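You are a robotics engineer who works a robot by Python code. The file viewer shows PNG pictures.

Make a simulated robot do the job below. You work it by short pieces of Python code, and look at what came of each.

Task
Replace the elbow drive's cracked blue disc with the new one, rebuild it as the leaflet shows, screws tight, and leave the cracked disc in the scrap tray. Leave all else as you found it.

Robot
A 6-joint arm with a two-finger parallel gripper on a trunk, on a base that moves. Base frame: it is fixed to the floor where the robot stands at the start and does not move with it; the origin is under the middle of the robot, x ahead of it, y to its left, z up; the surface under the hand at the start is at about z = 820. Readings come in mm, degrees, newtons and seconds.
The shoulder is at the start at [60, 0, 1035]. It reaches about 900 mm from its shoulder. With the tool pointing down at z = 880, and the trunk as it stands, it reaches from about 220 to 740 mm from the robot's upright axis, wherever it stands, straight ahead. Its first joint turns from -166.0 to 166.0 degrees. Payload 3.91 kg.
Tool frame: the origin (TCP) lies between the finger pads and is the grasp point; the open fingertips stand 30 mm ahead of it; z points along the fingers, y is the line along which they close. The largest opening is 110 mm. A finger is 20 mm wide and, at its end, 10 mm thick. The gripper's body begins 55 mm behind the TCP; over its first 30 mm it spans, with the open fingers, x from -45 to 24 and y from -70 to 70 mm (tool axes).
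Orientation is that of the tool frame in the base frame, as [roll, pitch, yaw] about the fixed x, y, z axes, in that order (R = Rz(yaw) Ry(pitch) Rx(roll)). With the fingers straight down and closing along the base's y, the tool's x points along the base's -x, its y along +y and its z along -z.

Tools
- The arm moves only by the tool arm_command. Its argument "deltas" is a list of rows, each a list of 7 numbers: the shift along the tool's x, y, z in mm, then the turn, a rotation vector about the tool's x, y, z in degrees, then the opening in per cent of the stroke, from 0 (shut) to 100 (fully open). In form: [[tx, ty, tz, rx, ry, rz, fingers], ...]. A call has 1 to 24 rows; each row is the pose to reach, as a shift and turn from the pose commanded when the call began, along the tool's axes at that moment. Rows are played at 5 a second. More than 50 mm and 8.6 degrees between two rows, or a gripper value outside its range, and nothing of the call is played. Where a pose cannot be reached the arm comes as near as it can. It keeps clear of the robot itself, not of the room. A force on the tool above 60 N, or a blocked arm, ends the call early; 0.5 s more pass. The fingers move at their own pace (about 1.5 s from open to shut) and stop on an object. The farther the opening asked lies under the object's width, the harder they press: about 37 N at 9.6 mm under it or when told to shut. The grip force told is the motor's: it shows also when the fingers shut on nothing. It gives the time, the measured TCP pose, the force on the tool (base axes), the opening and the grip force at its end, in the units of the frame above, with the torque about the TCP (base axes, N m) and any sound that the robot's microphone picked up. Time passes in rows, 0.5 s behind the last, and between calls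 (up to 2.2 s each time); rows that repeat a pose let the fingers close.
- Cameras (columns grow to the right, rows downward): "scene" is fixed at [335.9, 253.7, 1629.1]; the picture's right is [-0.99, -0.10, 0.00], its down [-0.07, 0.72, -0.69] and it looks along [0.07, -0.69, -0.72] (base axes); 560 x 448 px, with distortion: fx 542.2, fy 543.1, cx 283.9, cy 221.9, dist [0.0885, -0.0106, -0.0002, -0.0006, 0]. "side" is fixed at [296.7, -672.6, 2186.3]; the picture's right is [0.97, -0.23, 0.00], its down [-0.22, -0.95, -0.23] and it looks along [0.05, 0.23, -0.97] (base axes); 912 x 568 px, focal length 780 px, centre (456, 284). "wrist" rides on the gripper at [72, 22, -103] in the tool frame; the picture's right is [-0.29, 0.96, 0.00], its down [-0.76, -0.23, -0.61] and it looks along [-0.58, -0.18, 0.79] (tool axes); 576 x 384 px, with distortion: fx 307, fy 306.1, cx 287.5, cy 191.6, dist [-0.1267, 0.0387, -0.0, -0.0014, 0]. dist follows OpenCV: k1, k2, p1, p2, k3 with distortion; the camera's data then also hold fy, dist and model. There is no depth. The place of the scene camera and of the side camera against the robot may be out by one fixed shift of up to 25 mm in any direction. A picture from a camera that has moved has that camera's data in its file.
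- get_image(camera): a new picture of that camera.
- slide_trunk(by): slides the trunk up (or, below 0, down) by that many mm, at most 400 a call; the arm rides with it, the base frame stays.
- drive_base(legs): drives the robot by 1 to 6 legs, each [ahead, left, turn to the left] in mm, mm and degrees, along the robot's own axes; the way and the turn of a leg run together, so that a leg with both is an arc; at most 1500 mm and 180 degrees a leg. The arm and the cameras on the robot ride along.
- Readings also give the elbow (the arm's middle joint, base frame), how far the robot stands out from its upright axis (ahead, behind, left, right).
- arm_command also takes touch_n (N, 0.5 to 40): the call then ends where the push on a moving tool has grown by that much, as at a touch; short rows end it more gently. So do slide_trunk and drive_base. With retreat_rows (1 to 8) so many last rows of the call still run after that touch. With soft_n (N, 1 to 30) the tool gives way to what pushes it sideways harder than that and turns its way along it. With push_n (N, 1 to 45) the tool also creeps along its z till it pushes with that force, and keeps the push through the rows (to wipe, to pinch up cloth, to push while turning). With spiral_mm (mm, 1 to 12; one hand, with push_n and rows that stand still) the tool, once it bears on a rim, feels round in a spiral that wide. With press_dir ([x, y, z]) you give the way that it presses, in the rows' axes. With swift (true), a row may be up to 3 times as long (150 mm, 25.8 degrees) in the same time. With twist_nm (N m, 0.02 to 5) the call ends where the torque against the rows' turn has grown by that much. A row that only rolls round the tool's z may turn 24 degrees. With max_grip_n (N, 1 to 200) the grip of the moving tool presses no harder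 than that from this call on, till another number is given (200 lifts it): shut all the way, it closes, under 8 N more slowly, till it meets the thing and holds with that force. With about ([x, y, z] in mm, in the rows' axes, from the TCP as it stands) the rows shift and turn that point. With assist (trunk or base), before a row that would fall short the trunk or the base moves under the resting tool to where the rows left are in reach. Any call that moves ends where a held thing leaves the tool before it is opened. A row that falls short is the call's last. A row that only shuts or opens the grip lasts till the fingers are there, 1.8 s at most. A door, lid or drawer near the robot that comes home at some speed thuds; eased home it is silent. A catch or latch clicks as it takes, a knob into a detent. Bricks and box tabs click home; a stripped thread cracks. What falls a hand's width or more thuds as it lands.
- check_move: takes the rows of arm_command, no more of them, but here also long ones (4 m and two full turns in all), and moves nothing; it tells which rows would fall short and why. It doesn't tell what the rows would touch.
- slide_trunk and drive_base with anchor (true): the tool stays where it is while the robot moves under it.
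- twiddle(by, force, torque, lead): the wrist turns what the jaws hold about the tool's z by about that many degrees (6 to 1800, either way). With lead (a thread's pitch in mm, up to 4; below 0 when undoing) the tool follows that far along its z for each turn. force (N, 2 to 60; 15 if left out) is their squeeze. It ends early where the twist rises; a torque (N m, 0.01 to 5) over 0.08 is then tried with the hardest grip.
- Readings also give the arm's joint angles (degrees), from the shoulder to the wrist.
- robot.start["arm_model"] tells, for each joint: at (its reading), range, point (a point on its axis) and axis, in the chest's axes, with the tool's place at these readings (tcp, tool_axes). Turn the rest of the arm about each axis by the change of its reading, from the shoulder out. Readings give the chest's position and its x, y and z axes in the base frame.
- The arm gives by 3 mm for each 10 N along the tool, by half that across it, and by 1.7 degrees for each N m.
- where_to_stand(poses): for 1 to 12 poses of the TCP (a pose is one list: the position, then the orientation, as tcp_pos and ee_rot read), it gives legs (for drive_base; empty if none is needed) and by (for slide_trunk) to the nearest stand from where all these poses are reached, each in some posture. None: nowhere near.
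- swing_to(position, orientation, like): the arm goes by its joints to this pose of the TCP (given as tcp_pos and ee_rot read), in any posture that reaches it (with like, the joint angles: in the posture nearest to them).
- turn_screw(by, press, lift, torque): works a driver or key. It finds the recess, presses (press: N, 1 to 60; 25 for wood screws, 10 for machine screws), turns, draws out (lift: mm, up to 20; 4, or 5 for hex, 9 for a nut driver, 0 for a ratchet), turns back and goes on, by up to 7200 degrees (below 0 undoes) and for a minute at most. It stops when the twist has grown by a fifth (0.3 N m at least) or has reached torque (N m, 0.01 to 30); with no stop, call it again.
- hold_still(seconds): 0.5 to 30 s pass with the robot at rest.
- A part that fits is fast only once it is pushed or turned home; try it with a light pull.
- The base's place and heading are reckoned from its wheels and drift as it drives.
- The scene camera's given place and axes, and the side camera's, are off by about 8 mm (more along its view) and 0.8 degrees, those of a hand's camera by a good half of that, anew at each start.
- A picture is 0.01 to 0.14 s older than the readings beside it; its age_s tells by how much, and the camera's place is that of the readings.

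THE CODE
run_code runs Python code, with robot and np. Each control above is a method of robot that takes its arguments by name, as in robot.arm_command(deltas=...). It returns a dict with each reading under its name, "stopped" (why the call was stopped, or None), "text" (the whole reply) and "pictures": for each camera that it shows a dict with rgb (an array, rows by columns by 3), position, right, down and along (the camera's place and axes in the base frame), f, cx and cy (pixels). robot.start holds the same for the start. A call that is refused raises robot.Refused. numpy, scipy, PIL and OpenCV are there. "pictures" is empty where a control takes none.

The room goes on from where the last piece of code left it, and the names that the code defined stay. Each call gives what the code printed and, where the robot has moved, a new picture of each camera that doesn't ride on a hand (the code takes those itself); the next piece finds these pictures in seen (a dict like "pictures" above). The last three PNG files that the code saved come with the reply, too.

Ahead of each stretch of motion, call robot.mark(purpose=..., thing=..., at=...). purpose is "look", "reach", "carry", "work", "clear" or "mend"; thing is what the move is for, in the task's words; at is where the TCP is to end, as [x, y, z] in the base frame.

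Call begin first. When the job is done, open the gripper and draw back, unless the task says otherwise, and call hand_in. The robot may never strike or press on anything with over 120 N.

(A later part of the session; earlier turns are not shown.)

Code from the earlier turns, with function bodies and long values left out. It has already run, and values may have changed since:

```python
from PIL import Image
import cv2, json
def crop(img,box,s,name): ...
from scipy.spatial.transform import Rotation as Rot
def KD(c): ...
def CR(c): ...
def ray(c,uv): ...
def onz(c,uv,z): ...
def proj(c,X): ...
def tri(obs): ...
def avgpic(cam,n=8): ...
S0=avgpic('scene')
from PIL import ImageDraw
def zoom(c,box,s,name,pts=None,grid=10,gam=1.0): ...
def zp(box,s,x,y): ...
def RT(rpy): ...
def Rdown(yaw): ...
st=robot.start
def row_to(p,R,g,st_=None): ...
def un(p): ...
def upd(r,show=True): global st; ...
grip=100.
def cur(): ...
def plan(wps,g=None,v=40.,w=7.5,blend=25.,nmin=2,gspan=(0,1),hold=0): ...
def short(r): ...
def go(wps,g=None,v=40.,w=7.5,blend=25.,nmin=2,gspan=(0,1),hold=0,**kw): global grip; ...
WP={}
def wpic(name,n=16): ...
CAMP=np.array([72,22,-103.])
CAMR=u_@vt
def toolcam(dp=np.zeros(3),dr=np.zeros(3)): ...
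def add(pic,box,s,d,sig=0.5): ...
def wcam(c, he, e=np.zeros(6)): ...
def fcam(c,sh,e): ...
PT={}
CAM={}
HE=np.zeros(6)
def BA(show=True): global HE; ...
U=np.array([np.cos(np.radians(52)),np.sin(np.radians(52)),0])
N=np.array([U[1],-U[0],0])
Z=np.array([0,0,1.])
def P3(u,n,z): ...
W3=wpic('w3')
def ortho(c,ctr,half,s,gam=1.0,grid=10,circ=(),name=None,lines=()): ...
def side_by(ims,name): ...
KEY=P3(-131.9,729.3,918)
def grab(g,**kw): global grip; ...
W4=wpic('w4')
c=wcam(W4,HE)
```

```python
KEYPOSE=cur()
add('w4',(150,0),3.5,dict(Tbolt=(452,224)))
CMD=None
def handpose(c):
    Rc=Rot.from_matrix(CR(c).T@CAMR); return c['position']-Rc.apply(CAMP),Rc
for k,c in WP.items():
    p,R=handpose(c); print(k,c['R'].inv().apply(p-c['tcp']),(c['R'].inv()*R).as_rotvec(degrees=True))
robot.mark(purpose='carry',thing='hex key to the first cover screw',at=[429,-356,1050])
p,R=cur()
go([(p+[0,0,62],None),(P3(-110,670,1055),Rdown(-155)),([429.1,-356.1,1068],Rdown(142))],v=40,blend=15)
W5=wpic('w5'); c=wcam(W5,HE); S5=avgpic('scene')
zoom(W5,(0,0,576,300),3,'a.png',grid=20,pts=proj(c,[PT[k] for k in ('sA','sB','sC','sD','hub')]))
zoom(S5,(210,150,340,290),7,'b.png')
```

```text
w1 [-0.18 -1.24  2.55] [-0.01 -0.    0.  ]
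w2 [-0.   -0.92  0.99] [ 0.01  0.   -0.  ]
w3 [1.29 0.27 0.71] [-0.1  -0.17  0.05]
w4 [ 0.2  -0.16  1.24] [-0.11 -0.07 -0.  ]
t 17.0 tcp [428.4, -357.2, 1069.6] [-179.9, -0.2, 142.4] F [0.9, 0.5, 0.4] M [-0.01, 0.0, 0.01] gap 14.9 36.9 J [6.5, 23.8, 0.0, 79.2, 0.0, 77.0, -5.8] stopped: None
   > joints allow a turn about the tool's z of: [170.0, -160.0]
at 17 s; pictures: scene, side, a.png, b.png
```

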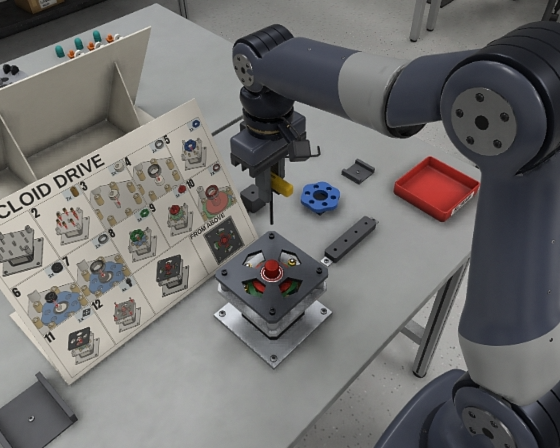

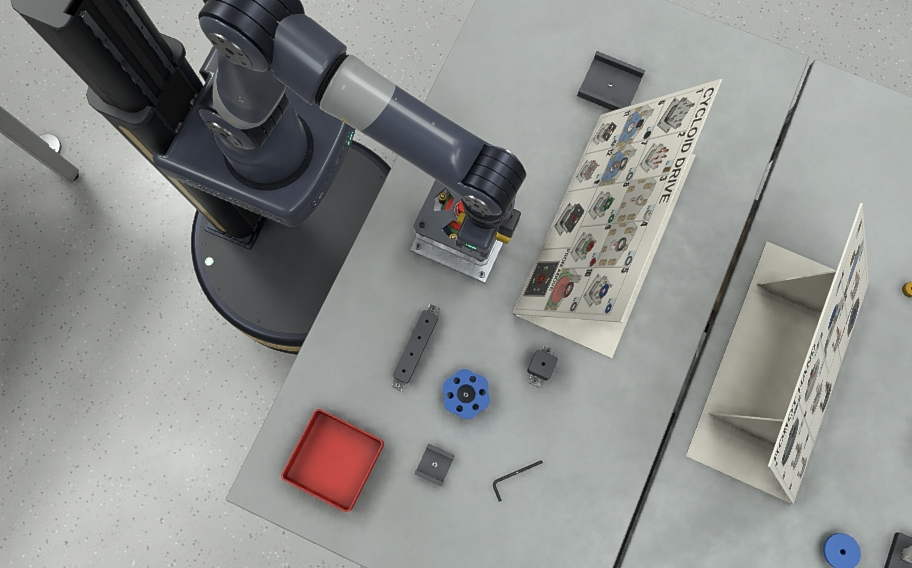

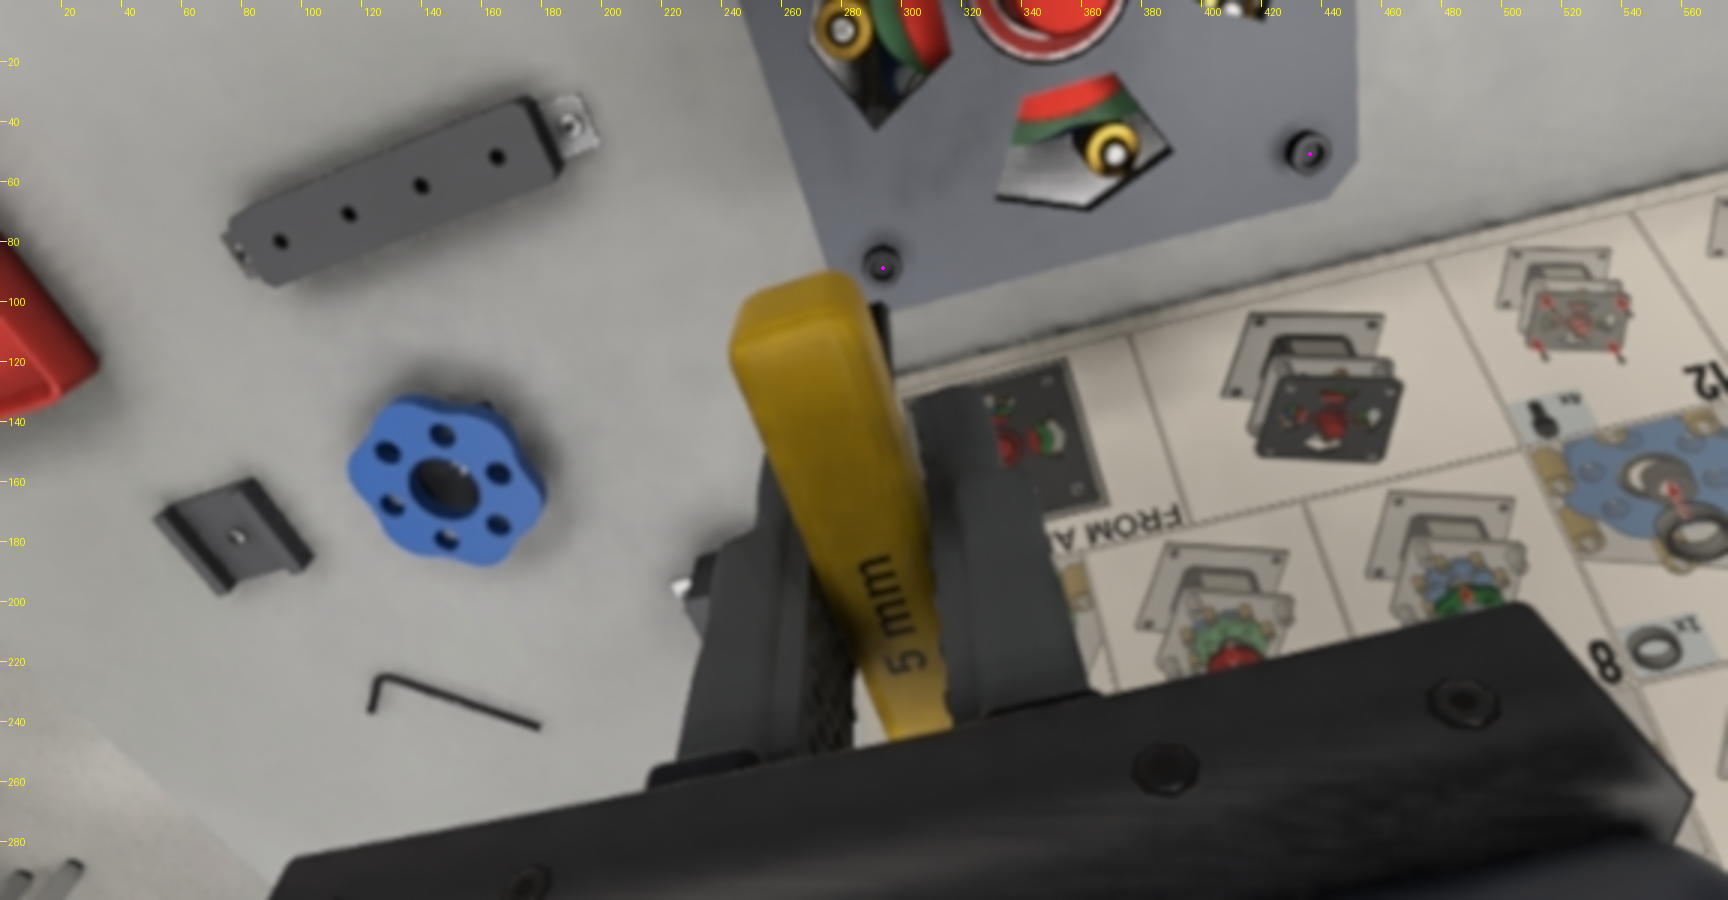

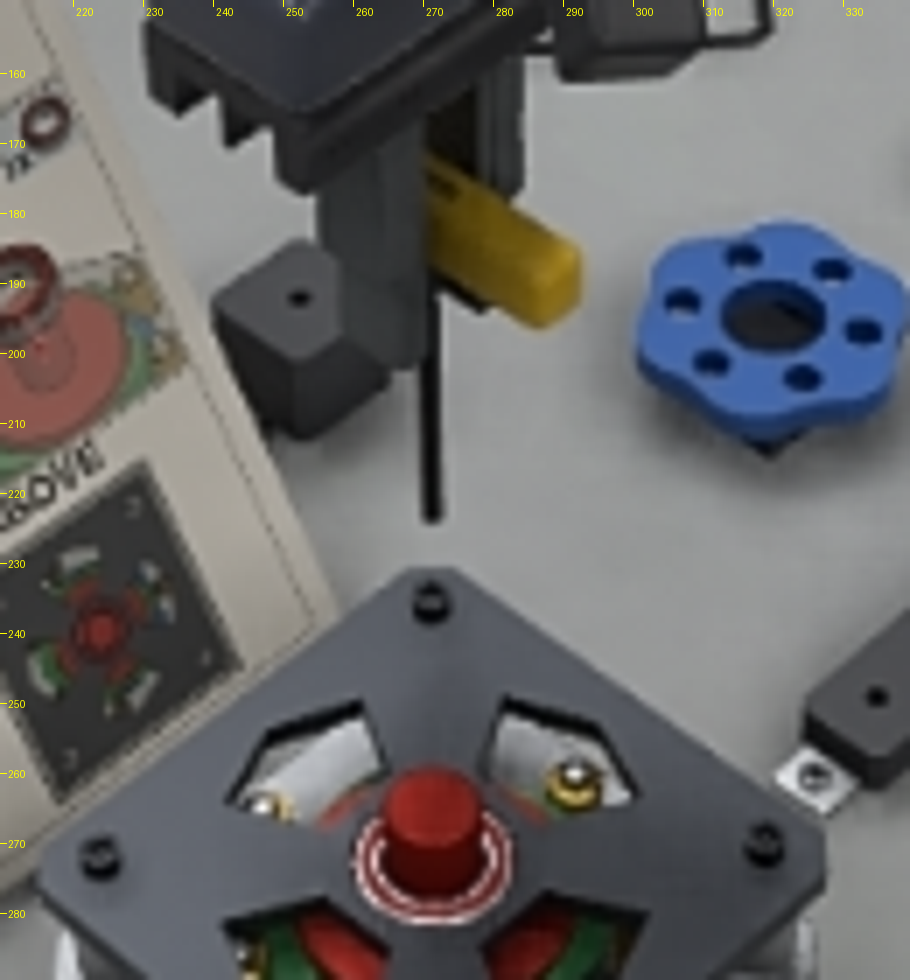

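```python
add('w5',(0,0),3,dict(rack1=(497,157),rack2=(421,186),rack3=(349,214),rack4=(281,241),rackbolt=(570,126),small=(238,537),disc=(444,486),h1=(392,504),h2=(387,452),h3=(442,435),h4=(498,473),h5=(498,525),h6=(447,540)))
add('scene',(210,150),7,dict(Thole=(299,298)),.4)
add('side',(0,0),1,dict(Thole=(543.5,363.7)),.6)
side_by([zoom(W5,(270,70,320,125),10,'t.png',gam=.55),zoom(W5,(410,25,460,80),10,'t.png',gam=.55),zoom(S5,(260,215,285,245),18,'t.png',gam=.55)],'a.png')
D5=avgpic('side');zoom(D5,(520,340,565,390),10,'b.png')
```

```text
at 17 s; pictures: t.png, a.png, b.png
```

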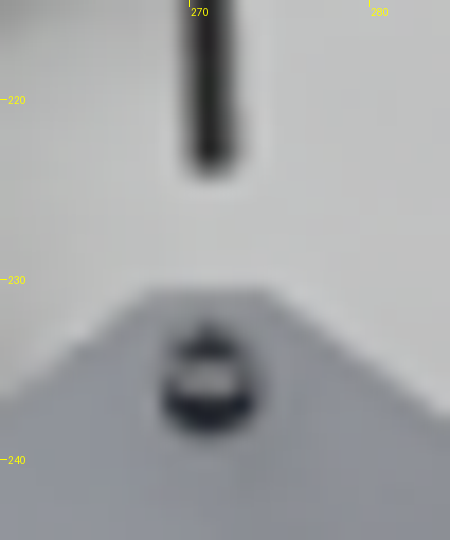

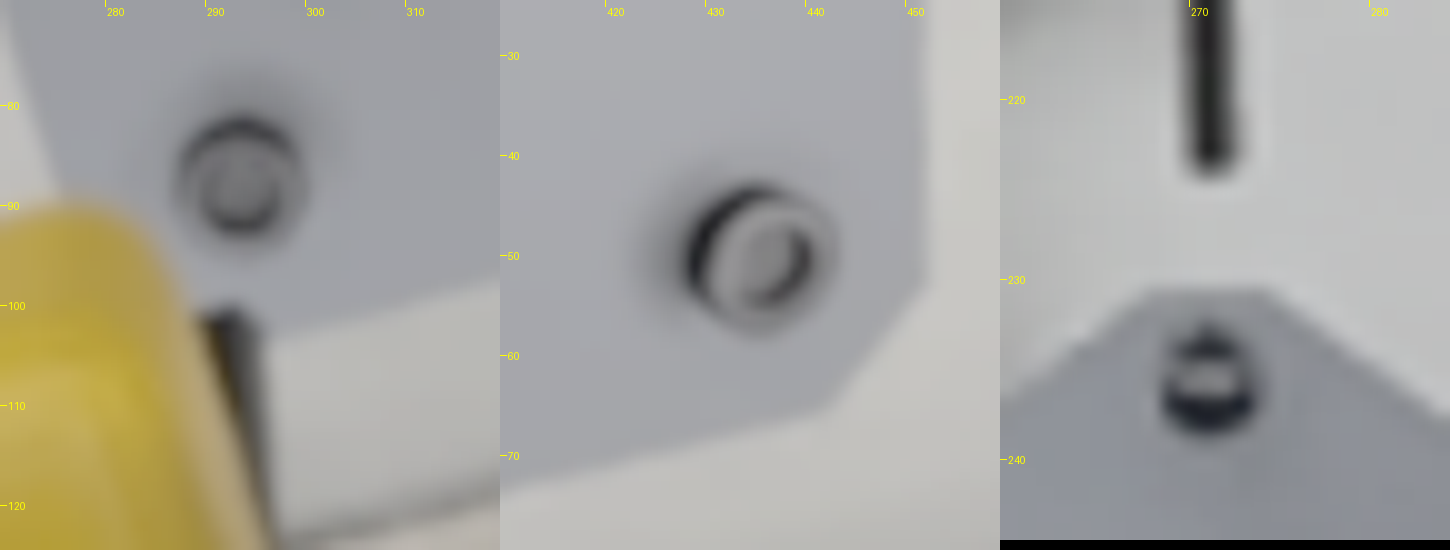

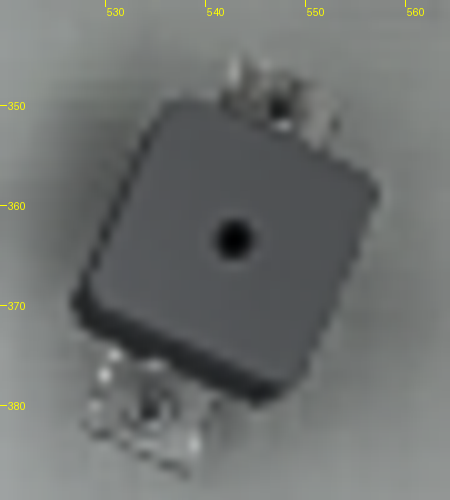

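```python
add('w5',(270,70),10,dict(sC=(240,196)),.4); add('w5',(410,25),10,dict(sB=(270,264)),.4)
add('side',(520,340),10,dict(Thole=(233,239),Tbolt=(150,408)),.4)
BA()
c=CAM['w5']
tip,e=tri([(c,zp((270,70),10,223,335)),(CAM['scene'],zp((260,215),18,210,161))]);print(tip,e)
TIP=c['R'].inv().apply(tip-c['tcp']);print('tip in tool',TIP,'tcp',c['tcp'],c['R'].as_euler('xyz',degrees=True), 'tip-screw',tip-PT['sC'])
```

```text
scene rms 0.24 [('h3', [-0.3, 0.9])]
side rms 0.17 []
w1 rms 0.21 []
w2 rms 0.29 []
w3 rms 0.08 []
w4 rms 0.08 []
w5 rms 8.30 [('h1', [17.2, 11.8]), ('h2', [1.0, 17.4]), ('h3', [-16.8, 4.9]), ('h4', [-18.2, -12.3]), ('h5', [-0.3, -16.7]), ('h6', [15.7, -3.9])]
fingers [ 0.19 -0.4  -0.3   0.35  0.17  0.19 -0.22 -0.13]
HE [ 2.41 -2.52 -0.28 -0.02 -0.    0.07] [0.38 0.39 0.39 0.13 0.14 0.1 ] w 9.447816143792489 shift [ 8.89  0.15 -2.   -0.29] [ 0.88  1.81  1.46  0.27 -0.09 -0.13  0.07 -1.79 -1.69 -0.61 -0.12 -0.29]
rack1 [ 315.53 -429.88  833.2 ] [0.61 0.61 1.24] [-144.49  513.3 ]
rack2 [ 296.04 -454.9   833.4 ] [0.61 0.61 1.26] [-176.21  513.34]
rack3 [ 276.24 -480.09  833.19] [0.67 0.7  1.3 ] [-208.24  513.25]
rack4 [ 256.64 -505.08  833.31] [0.69 0.72 1.31] [-240.    513.19]
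rackbolt [ 331.29 -409.17  822.27] [0.62 0.63 1.29] [-118.47  512.97]
footD [ 331.23 -291.57  826.76] [0.76 0.85 1.34] [-25.83 440.52]
footB [ 508.23 -271.06  826.72] [0.92 0.99 1.85] [ 99.29 567.37]
sA [ 410.43 -205.17  943.13] [0.87 0.93 1.51] [ 91.01 449.74]
sB [ 495.05 -271.14  943.43] [0.78 0.64 1.31] [ 91.13 557.03]
sC [ 428.79 -356.31  943.39] [0.51 0.48 0.95] [-16.79 557.25]
sD [ 344.07 -289.56  943.36] [0.65 0.76 1.04] [-16.34 449.4 ]
hub [ 419.58 -280.96  957.82] [0.78 0.85 1.39] [ 36.92 503.62]
T [ 494.21 -553.92  927.3 ] [0.64 0.51 1.27] [-132.23  730.47]
small [ 272.53 -671.42  822.67] [0.79 0.96 1.7 ] [-361.3   628.13]
disc [ 351.53 -569.32  840.35] [0.6  0.66 1.48] [-232.21  627.52]
h1 [ 361.21 -594.44  841.76] [0.71 0.72 1.63] [-246.04  650.61]
h2 [ 334.23 -590.69  841.42] [0.65 0.71 1.55] [-259.69  627.04]
h3 [ 325.18 -565.7   838.1 ] [0.66 0.71 1.88] [-245.58  604.53]
h4 [ 342.24 -544.15  840.84] [0.69 0.65 1.56] [-218.09  604.7 ]
h5 [ 368.68 -548.05  841.86] [0.6  0.65 1.48] [-204.89  627.94]
h6 [ 378.14 -573.18  844.13] [0.71 0.7  1.79] [-218.87  650.86]
rackbolt2 [ 240.57 -525.02  821.95] [0.89 0.81 2.22] [-265.61  512.81]
footC [ 430.41 -368.96  825.81] [0.95 0.86 2.21] [-25.76 566.32]
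big [758.55 -66.41 822.88] [1.83 1.66 3.  ] [414.67 638.63]
Tbolt [ 474.12 -574.9   821.1 ] [0.55 0.46 1.83] [-161.13  727.56]
Thole [ 491.6  -552.31  852.55] [0.77 0.68 1.65] [-132.57  727.42]
[ 428.07 -357.85  970.48] [0.07, 0.07]
tip in tool [-0.66 -0.44 98.8 ] tcp [ 427.94 -357.1  1069.28] [-179.96   -0.06  142.49] tip-screw [-0.72 -1.54 27.09]
at 17 s; pictures: none, as the robot has not moved
```

```python
add('w5',(0,0),3,dict(h2=(392,504),h3=(387,452),h4=(442,435),h5=(498,473),h6=(498,525),h1=(447,540)))
BA(False);c=CAM['w5']
tip,e=tri([(c,zp((270,70),10,223,335)),(CAM['scene'],zp((260,215),18,210,161))])
TIP=c['R'].inv().apply(tip-c['tcp']);print('tip in tool',TIP,HE,[ (k,PT[k]) for k in ('sA','sB','sC','sD')])
TIPUV=zp((270,70),10,223,335)
def rel(d,R=None,**kw):
    p,R0=cur(); return go([(p+np.array(d,float),R)],**kw)
robot.mark(purpose='work',thing='first cover screw (loosen)',at=[429,-356,1047])
rel(PT['sC']+[0,0,5]-tip,v=20)
def tipcheck(name,k,show=True):
    W=wpic(name); c=wcam(W,HE); S=avgpic('scene')
    t=c['tcp']+c['R'].apply(TIP);print('tip-screw by pose',t-PT[k])
    if show:
        q=proj(c,PT[k])[0].astype(int);s=proj(CAM['scene'],PT[k])[0].astype(int)
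        side_by([zoom(W,(q[0]-25,q[1]-25,q[0]+25,q[1]+30),10,'t.png',gam=.55,pts=proj(c,[PT[k],t])),zoom(S,(s[0]-14,s[1]-20,s[0]+14,s[1]+10),18,'t.png',gam=.55,pts=proj(CAM['scene'],[PT[k],t]))],'a.png')
        import os;os.remove('t.png')
    return c
c=tipcheck('w6','sC')
```

```text
tip in tool [-0.79 -0.41 98.95] [ 2.43 -2.59 -0.29 -0.05 -0.01  0.08] [('sA', array([ 410.39, -205.07,  943.42])), ('sB', array([ 495.2 , -271.16,  943.4 ])), ('sC', array([ 428.81, -356.28,  943.43])), ('sD', array([ 344.01, -289.56,  943.56]))]
t 18.1 tcp [428.6, -356.9, 1046.6] [-179.9, -0.2, 142.4] F [-0.1, 0.9, 0.0] M [-0.01, 0.01, 0.0] gap 14.9 36.7 J [6.3, 25.0, 0.0, 81.6, 0.0, 73.5, -5.7] stopped: None
   > joints allow a turn about the tool's z of: [170.0, -160.0]
tip-screw by pose [-0.2  -1.3   4.59]
at 18 s; pictures: scene, side, a.png
```

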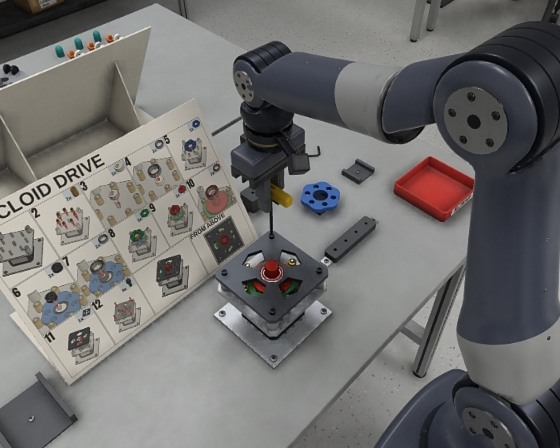

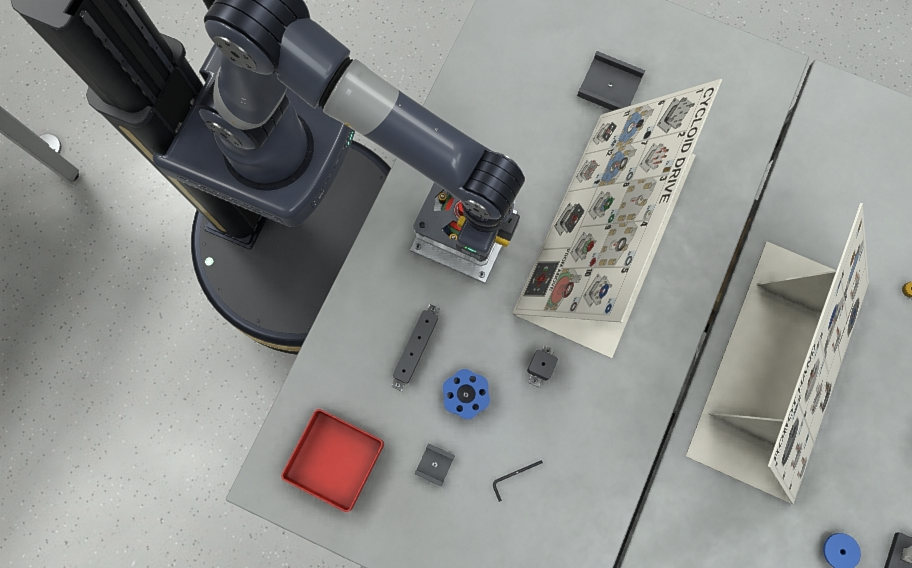

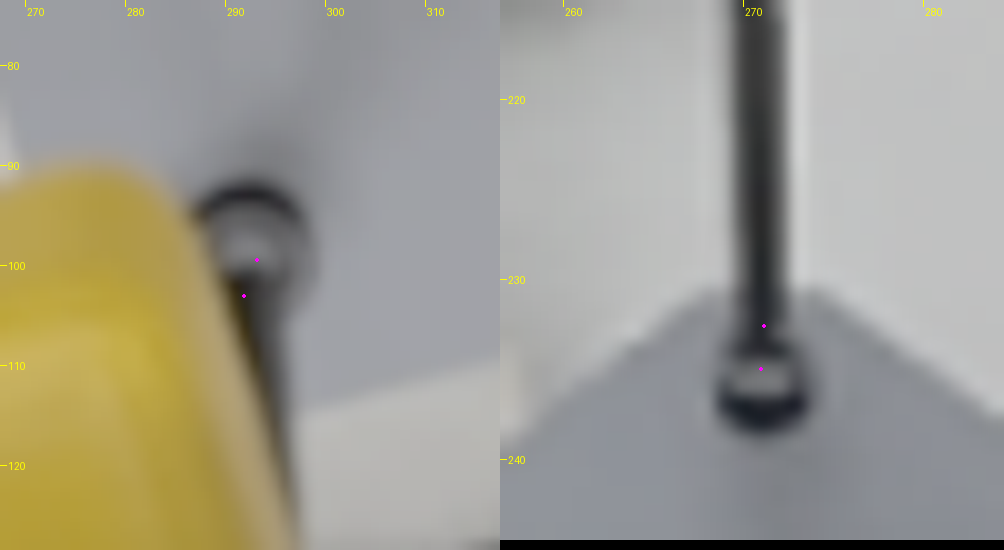

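```python
r=upd(robot.turn_screw(by=-360,press=10,lift=5),False);short(r)
c=tipcheck('w7','sC')
```

```text
t 58.6 tcp [427.8, -355.3, 1043.2] [-180.0, 0.1, 164.8] F [-0.5, -0.5, -0.4] M [-0.04, 0.04, 0.0] gap 14.9 36.7 J [6.3, 25.1, 0.0, 82.3, 0.1, 72.5, -28.1] stopped: None
   > turned: -359.0
tip-screw by pose [ 0.17 -0.59  0.5 ]
at 59 s; pictures: scene, side, a.png
```

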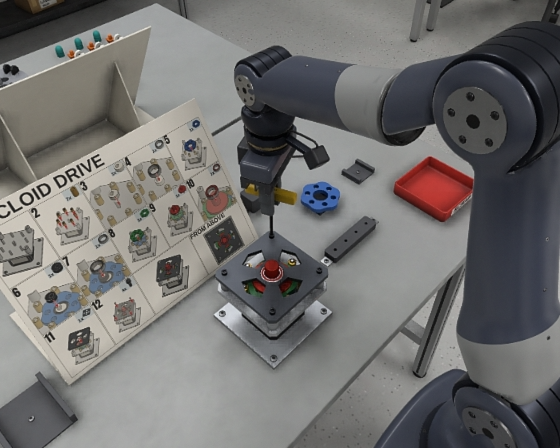

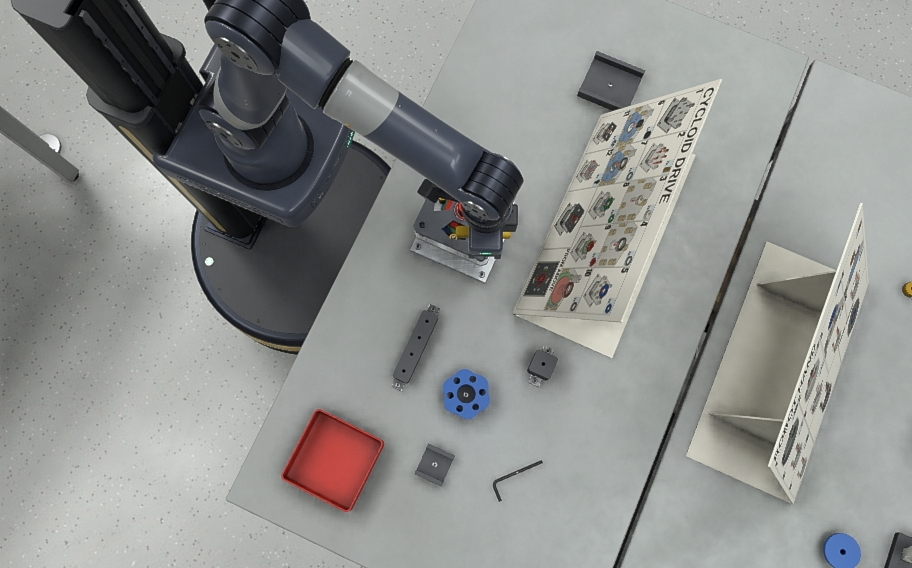

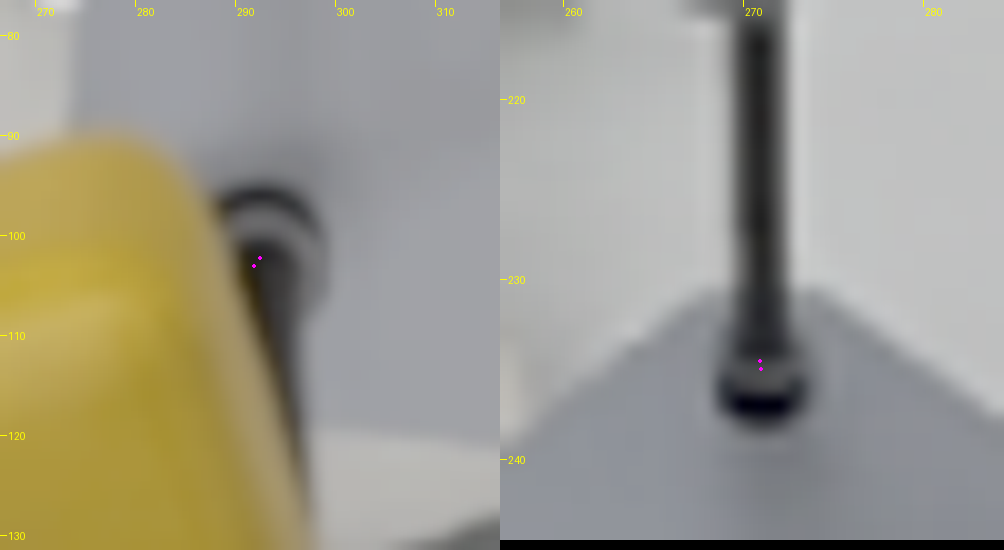

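```python
def toscrew(k,yaw=142,h=5,up=14,via=()):
    p,R=cur();R1=Rdown(yaw);q=PT[k]+[0,0,h]-R1.apply(TIP)
    robot.mark(purpose='work',thing='cover screw '+k[1]+' (key)',at=[float(x) for x in q])
    zt=max(p[2]+up,q[2]+8)
    return go([(np.r_[p[:2],zt],None)]+[(np.r_[v[:2],zt+v[2]],None) for v in via]+[(np.r_[q[:2],zt],R1),(q,R1)],v=30,blend=5)
toscrew('sB')
c=tipcheck('w8','sB')
S8=avgpic('scene')
side_by([zoom(S,(260,222,285,245),18,'b.png',gam=.55) for S in (S0,S8)],'b.png')
```

```text
t 60.4 tcp [497.6, -271.6, 1048.2] [179.7, -0.3, 142.2] F [-0.1, 0.1, -1.0] M [-0.01, 0.01, 0.0] gap 14.9 37.1 J [-7.6, 25.7, 0.0, 80.5, 0.3, 74.1, 8.4] stopped: None
   > joints allow a turn about the tool's z of: [160.0, -180.0]
tip-screw by pose [ 2.41 -1.4   5.8 ]
at 60 s; pictures: scene, side, a.png, b.png
```

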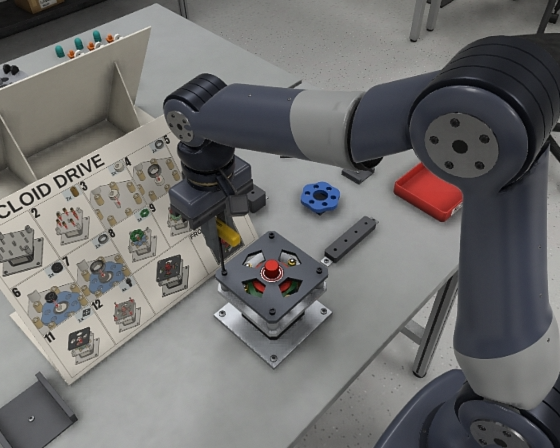

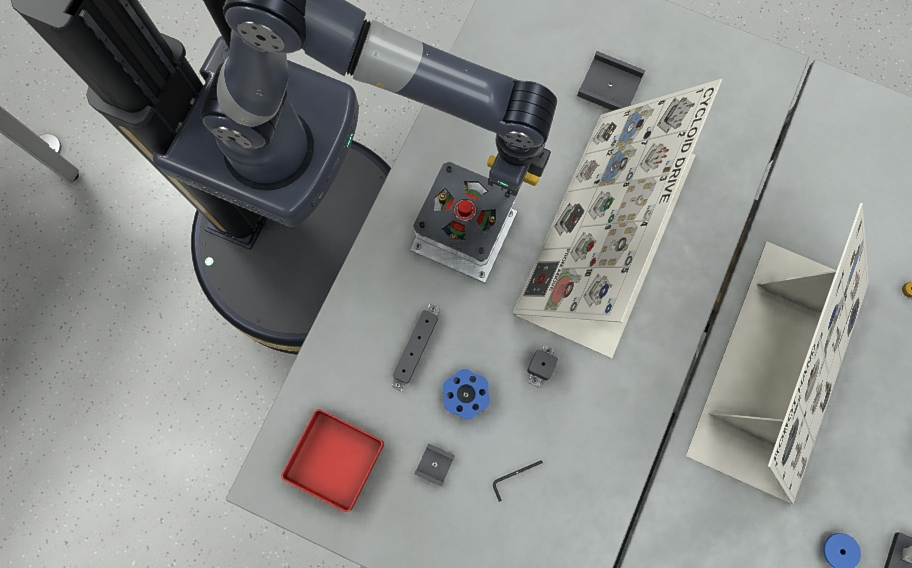

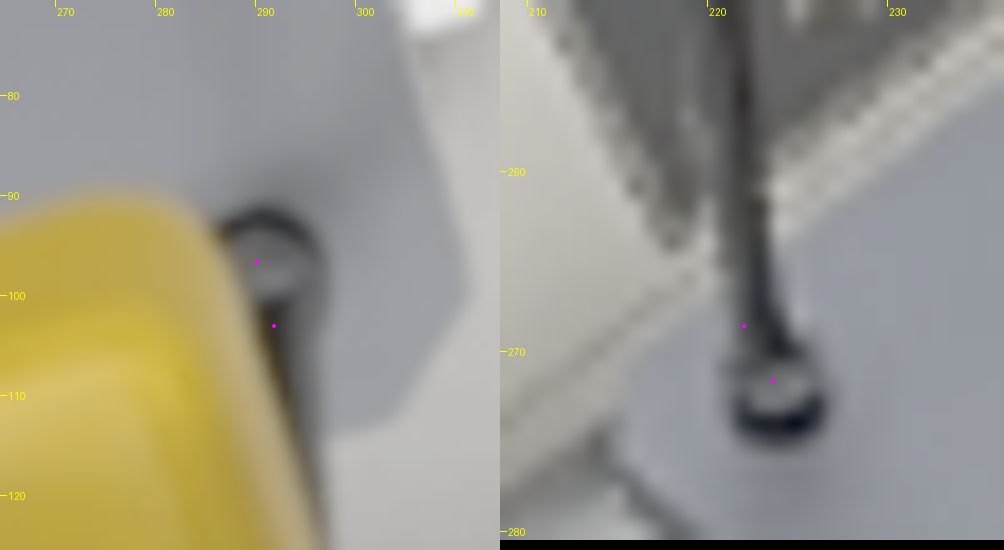

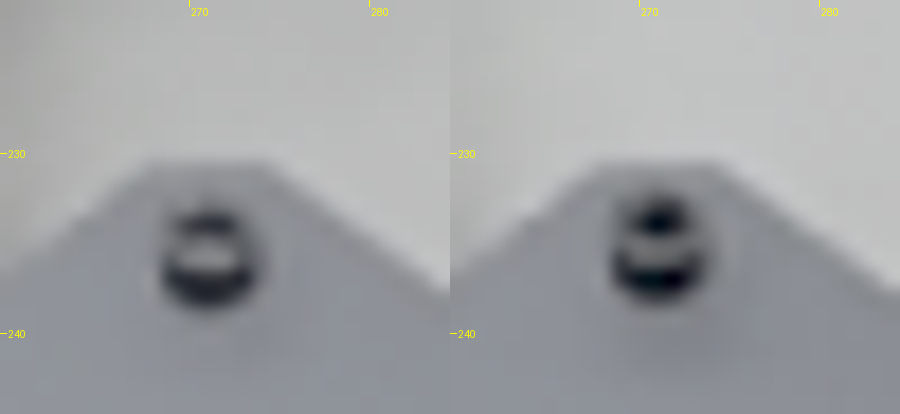

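```python
rel([-2.0,1.0,-1.5],nmin=1)
r=upd(robot.turn_screw(by=-240,press=10,lift=5),False);short(r)
c=tipcheck('w9','sB')
```

```text
t 61.1 tcp [494.1, -269.1, 1046.3] [179.7, -0.3, 142.3] F [-0.1, 0.1, 0.0] M [-0.05, -0.01, -0.04] gap 14.9 37.5 J [-7.6, 25.5, 0.0, 81.2, 0.2, 73.6, 8.3] stopped: None
   > joints allow a turn about the tool's z of: [160.0, -180.0]
t 115.4 tcp [494.1, -271.3, 1049.2] [179.8, 0.4, -74.8] F [0.5, -0.1, -0.7] M [0.01, -0.01, 0.05] gap 14.9 36.9 J [-7.6, 25.4, 0.0, 80.9, 0.2, 74.2, -134.6] stopped: None
   > turned: -231.0
tip-screw by pose [-1.33  1.13  6.42]
at 115 s; pictures: scene, side, a.png
```

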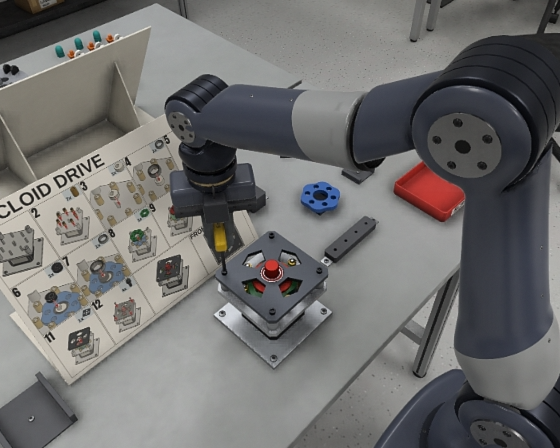

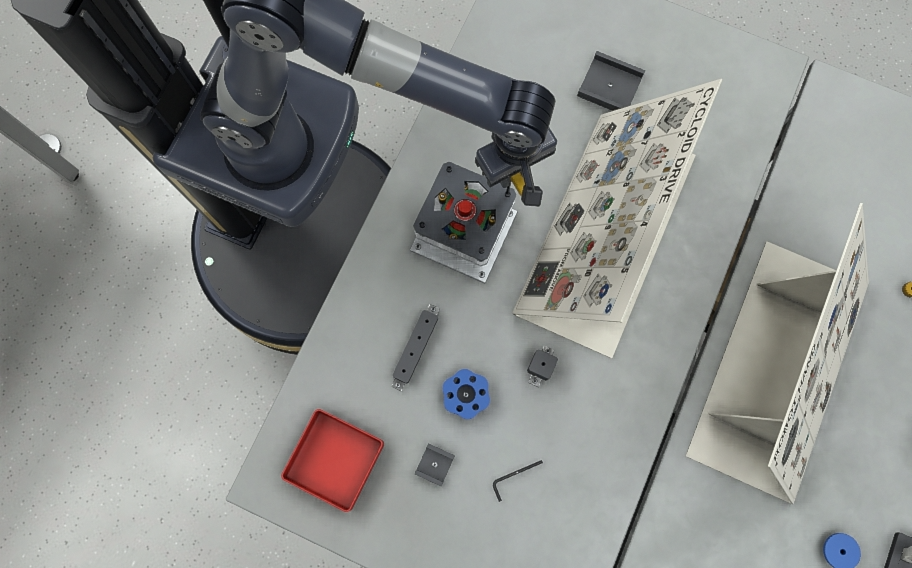

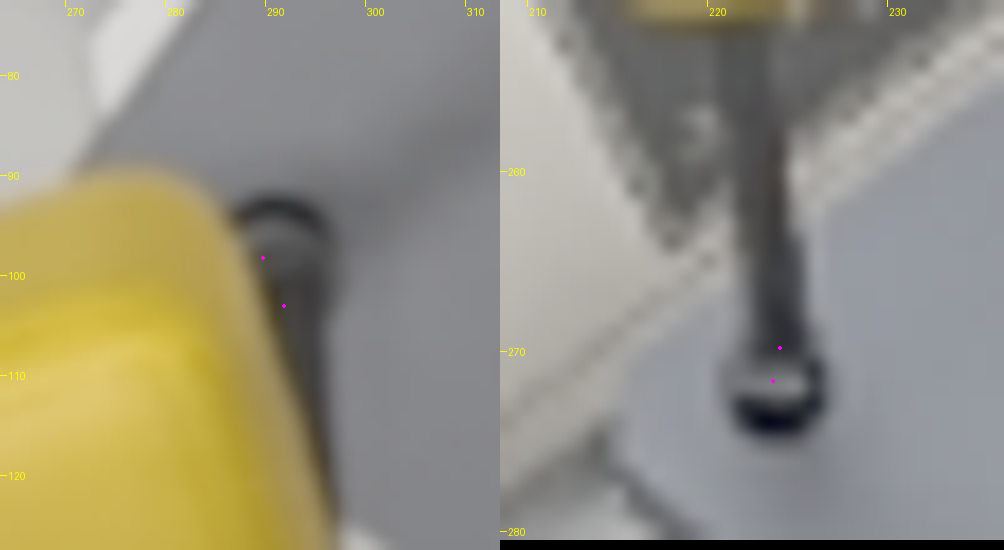

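```python
EST=dict(p=None,R=None,vp=1e3,vr=1e3)
def fuse(p,R,vp=.6,vr=.025):
    if EST['p'] is None: EST.update(p=p,R=R,vp=vp,vr=vr);return
    k=EST['vp']/(EST['vp']+vp);EST['p']=EST['p']+k*(p-EST['p']);EST['vp']*=1-k
    k=EST['vr']/(EST['vr']+vr);EST['R']=Rot.from_rotvec(k*(R*EST['R'].inv()).as_rotvec())*EST['R'];EST['vr']*=1-k
def reading(): return np.array(st['tcp_pos'],float),RT(st['ee_rot'])
def cur(): return EST['p'].copy(),EST['R']
def reset_est(): EST.update(p=None);fuse(*reading())
def row_to(p,R,g,st_=None):
    p0,R0=cur()
    return list(R0.inv().apply(np.array(p,float)-p0))+list((R0.inv()*R).as_rotvec(degrees=True))+[g]
RES=[]
def play(path,**kw):
    global grip
    for i in range(0,len(path),24):
        seg=path[i:i+24]
        rows=[[float(x) for x in row_to(p,R,gg)] for p,R,gg in seg]
        r=upd(robot.arm_command(deltas=rows,**kw),False)
        grip=rows[-1][6]; short(r)
        if r['stopped'] or any(k in kw for k in ('push_n','soft_n','spiral_mm')) or 'short' in r['text']: reset_est()
        else:
            d=np.linalg.norm(seg[-1][0]-EST['p'])
            EST.update(p=np.array(seg[-1][0]),R=seg[-1][1],vp=EST['vp']+.03+(d*.001)**2,vr=EST['vr']+.002)
            p,R=reading();RES.append(p-EST['p']);print('   reading-aim',p-EST['p'],(R*EST['R'].inv()).as_rotvec(degrees=True))
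            if np.linalg.norm(r['force'])<3: fuse(p,R)
        if r['stopped']: break
    return r
def go(wps,g=None,v=40.,w=7.5,blend=25.,nmin=2,gspan=(0,1),hold=0,**kw):
    return play(plan(wps,g,v,w,blend,nmin,gspan,hold),**kw)
def special(r): upd(r,False);short(r);reset_est();return r
def wpic(name,n=16,f=True):
    c=avgpic('wrist',n); p,R=reading(); c['tcp']=p;c['R']=R;c['gap']=st['finger_gap'];WP[name]=c
    pc,Rc=handpose(c); pc=pc-Rc.apply([0.2,-0.4,1.0])
    if f and np.linalg.norm(st['force'])<3: fuse(pc,Rc)
    c['est']=cur(); return c
for k,c in WP.items():
    p,R=handpose(c); print(k,c['R'].inv().apply(p-c['tcp']),(c['R'].inv()*R).as_rotvec(degrees=True))
reset_est()
toscrew('sA',up=8)
c=tipcheck('w10','sA');print(cur()[0]+cur()[1].apply(TIP)-PT['sA'])
S10=avgpic('scene')
side_by([zoom(S,(212,258,237,281),18,'b.png',gam=.55) for S in (S0,S10)],'b.png')
```

```text
w1 [-0.18 -1.24  2.55] [-0.01 -0.    0.  ]
w2 [-0.   -0.92  0.99] [ 0.01  0.   -0.  ]
w3 [1.29 0.27 0.71] [-0.1  -0.17  0.05]
w4 [ 0.2  -0.16  1.24] [-0.11 -0.07 -0.  ]
w5 [ 1.01 -0.55  0.67] [-0.16 -0.24 -0.01]
w6 [ 0.4   0.05 -0.73] [-0.03 -0.2  -0.06]
w7 [-0.94 -1.77  0.65] [-0.1  -0.13  0.02]
w8 [-0.42 -1.58  0.07] [ 0.08 -0.15 -0.03]
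w9 [ 0.59 -0.27  0.86] [-0.1  -0.11 -0.14]
t 120.3 tcp [410.5, -204.2, 1046.4] [179.8, -0.1, 142.2] F [0.1, 0.0, -0.2] M [-0.05, -0.02, 0.02] gap 14.9 36.9 J [-10.5, 9.9, 0.0, 100.8, 0.3, 69.4, 11.2] stopped: None
   > joints allow a turn about the tool's z of: [160.0, -180.0]
   reading-aim [ 0.48  0.07 -0.97] [ 0.22 -0.04  0.2 ]
tip-screw by pose [0.3  0.15 3.69]
[0.34 0.17 4.45]
at 120 s; pictures: scene, side, a.png, b.png
```

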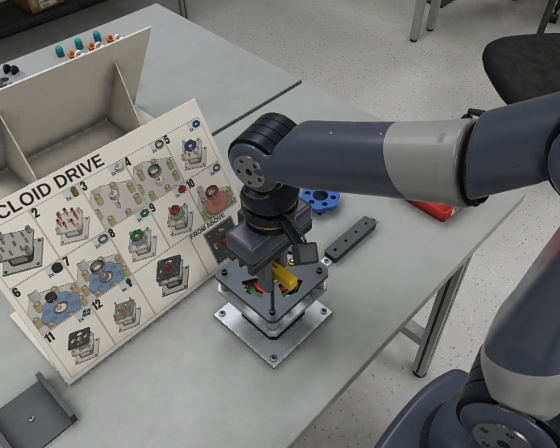

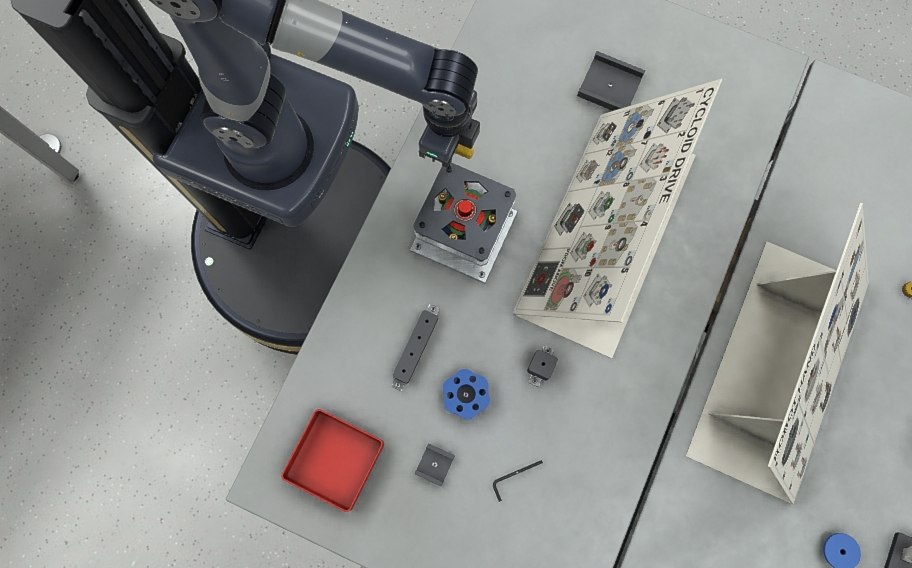

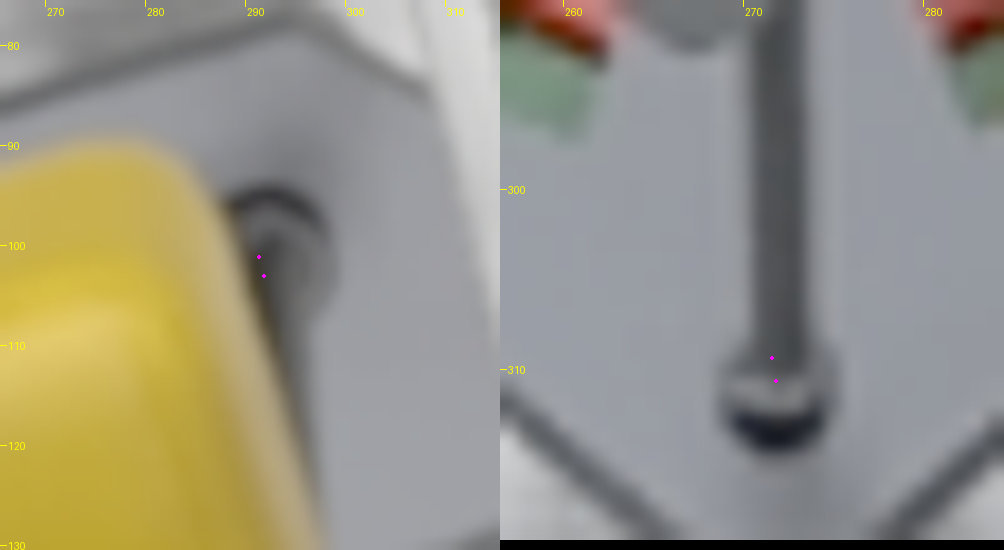

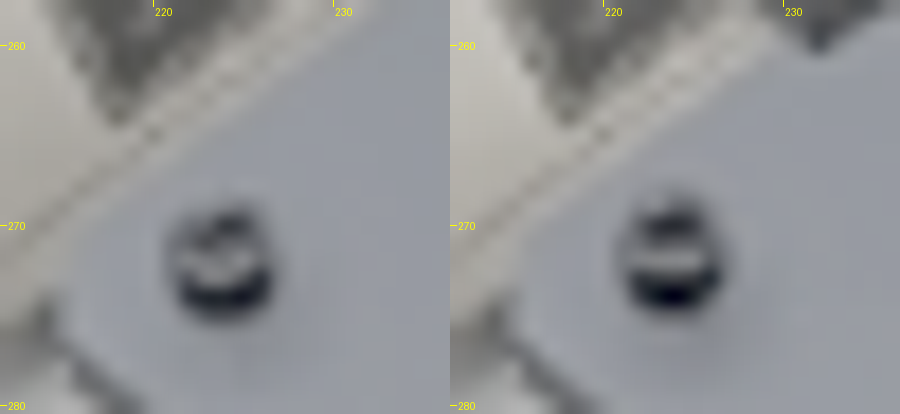

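```python
r=special(robot.turn_screw(by=-240,press=10,lift=5))
w=wpic('w11')
toscrew('sD',up=10)
c=tipcheck('w12','sD');print(cur()[0]+cur()[1].apply(TIP)-PT['sD'])
S12=avgpic('scene')
side_by([zoom(S,(260,298,285,321),18,'b.png',gam=.55) for S in (S0,S12)],'b.png')
```

```text
t 155.6 tcp [409.9, -204.4, 1044.8] [-179.7, 1.0, 169.1] F [1.6, 0.1, -0.4] M [-0.05, -0.11, -0.01] gap 14.9 36.7 J [-10.6, 9.4, 0.0, 101.8, -0.1, 67.8, -15.4] stopped: None
   > turned: -238.0
t 157.4 tcp [343.6, -289.3, 1046.7] [-179.9, -0.7, 142.0] F [0.4, 0.1, -0.2] M [0.04, 0.01, 0.02] gap 14.9 37.1 J [7.9, 9.5, 0.0, 101.2, -0.1, 69.9, -6.7] stopped: None
   > joints allow a turn about the tool's z of: [180.0, -160.0]
   reading-aim [-0.04 -0.55 -0.81] [0.35 0.61 0.  ]
tip-screw by pose [-1.06  0.19  3.48]
[-0.46  0.15  4.46]
at 157 s; pictures: scene, side, a.png, b.png
```

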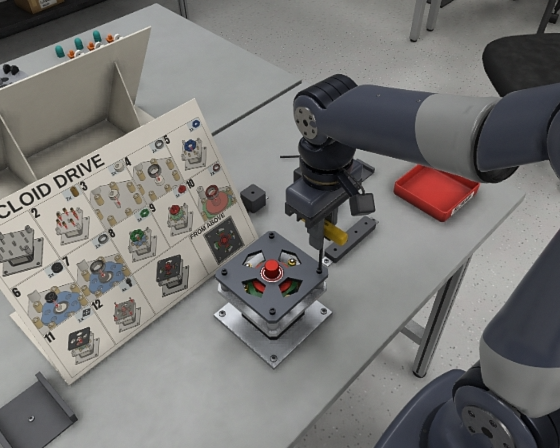

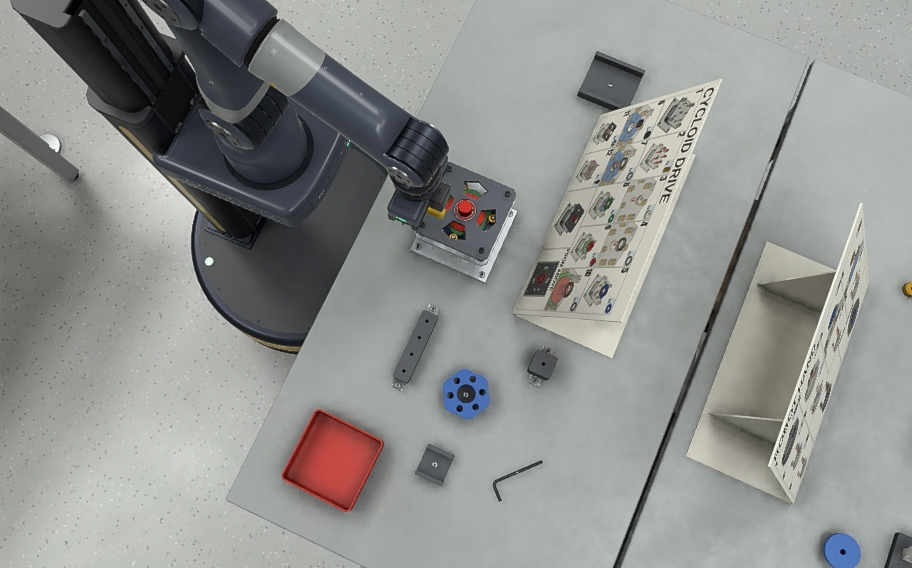

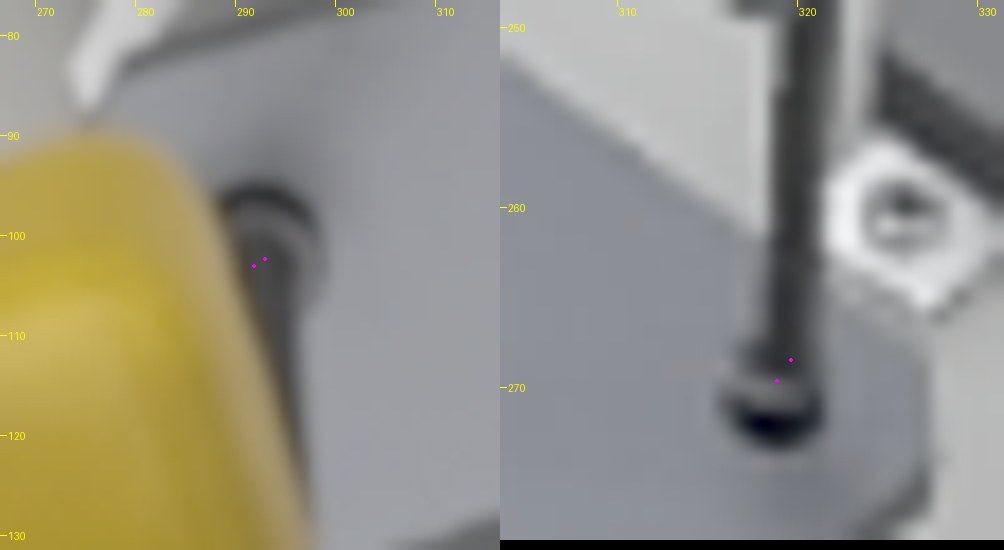

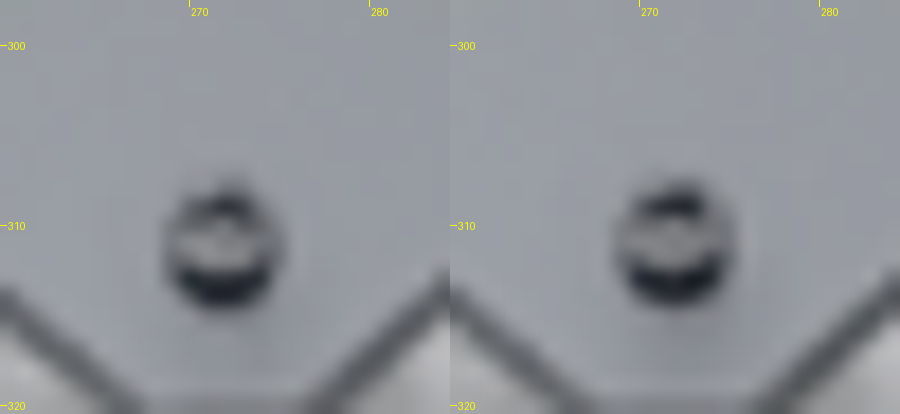

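```python
r=special(robot.turn_screw(by=-240,press=10,lift=5))
c=tipcheck('w13','sD');print(cur()[0]+cur()[1].apply(TIP)-PT['sD'])
# rise of screw heads seen by the scene camera
def rise(S,k):
    s=proj(CAM['scene'],PT[k])[0];u,v=int(round(s[0])),int(round(s[1]))
    g=S['rgb'][v-6:v+8,u-2:u+3].astype(float).mean((1,2));return (g/g[-1]*100).round(0)
S13=avgpic('scene')
for k in ('sC','sB','sA'): print(k,'\n',rise(S0,k),'\n',rise(S13,k))
```

```text
t 212.1 tcp [342.6, -291.3, 1048.2] [179.8, 1.4, -96.4] F [0.2, 0.0, 0.1] M [0.01, -0.01, -0.02] gap 14.9 36.7 J [8.7, 9.7, 0.0, 100.8, 0.9, 70.5, -129.5] stopped: None
   > turned: -223.0
tip-screw by pose [-0.56  1.59  5.43]
[-0.75  1.7   5.94]
sC 
 [158. 155. 110.  99.  77.  37.  59.  66.  16.  29.  81.  97.  98. 100.] 
 [176. 172. 115.  91.  51.  28.  57.  38.   9.  46.  89.  94.  97. 100.]
sB 
 [104. 104. 105.  82.  45.  46.  69.  44.  12.  45.  88.  94.  97. 100.] 
 [106. 106.  95.  72.  33.  46.  67.  18.  16.  61.  90.  92.  96. 100.]
sA 
 [111. 112. 104.  83.  40.  52.  78.  65.  16.  26.  76.  96.  99. 100.] 
 [114. 115. 107.  73.  33.  60.  78.  51.  12.  33.  86.  94.  98. 100.]
at 212 s; pictures: scene, side, a.png
```

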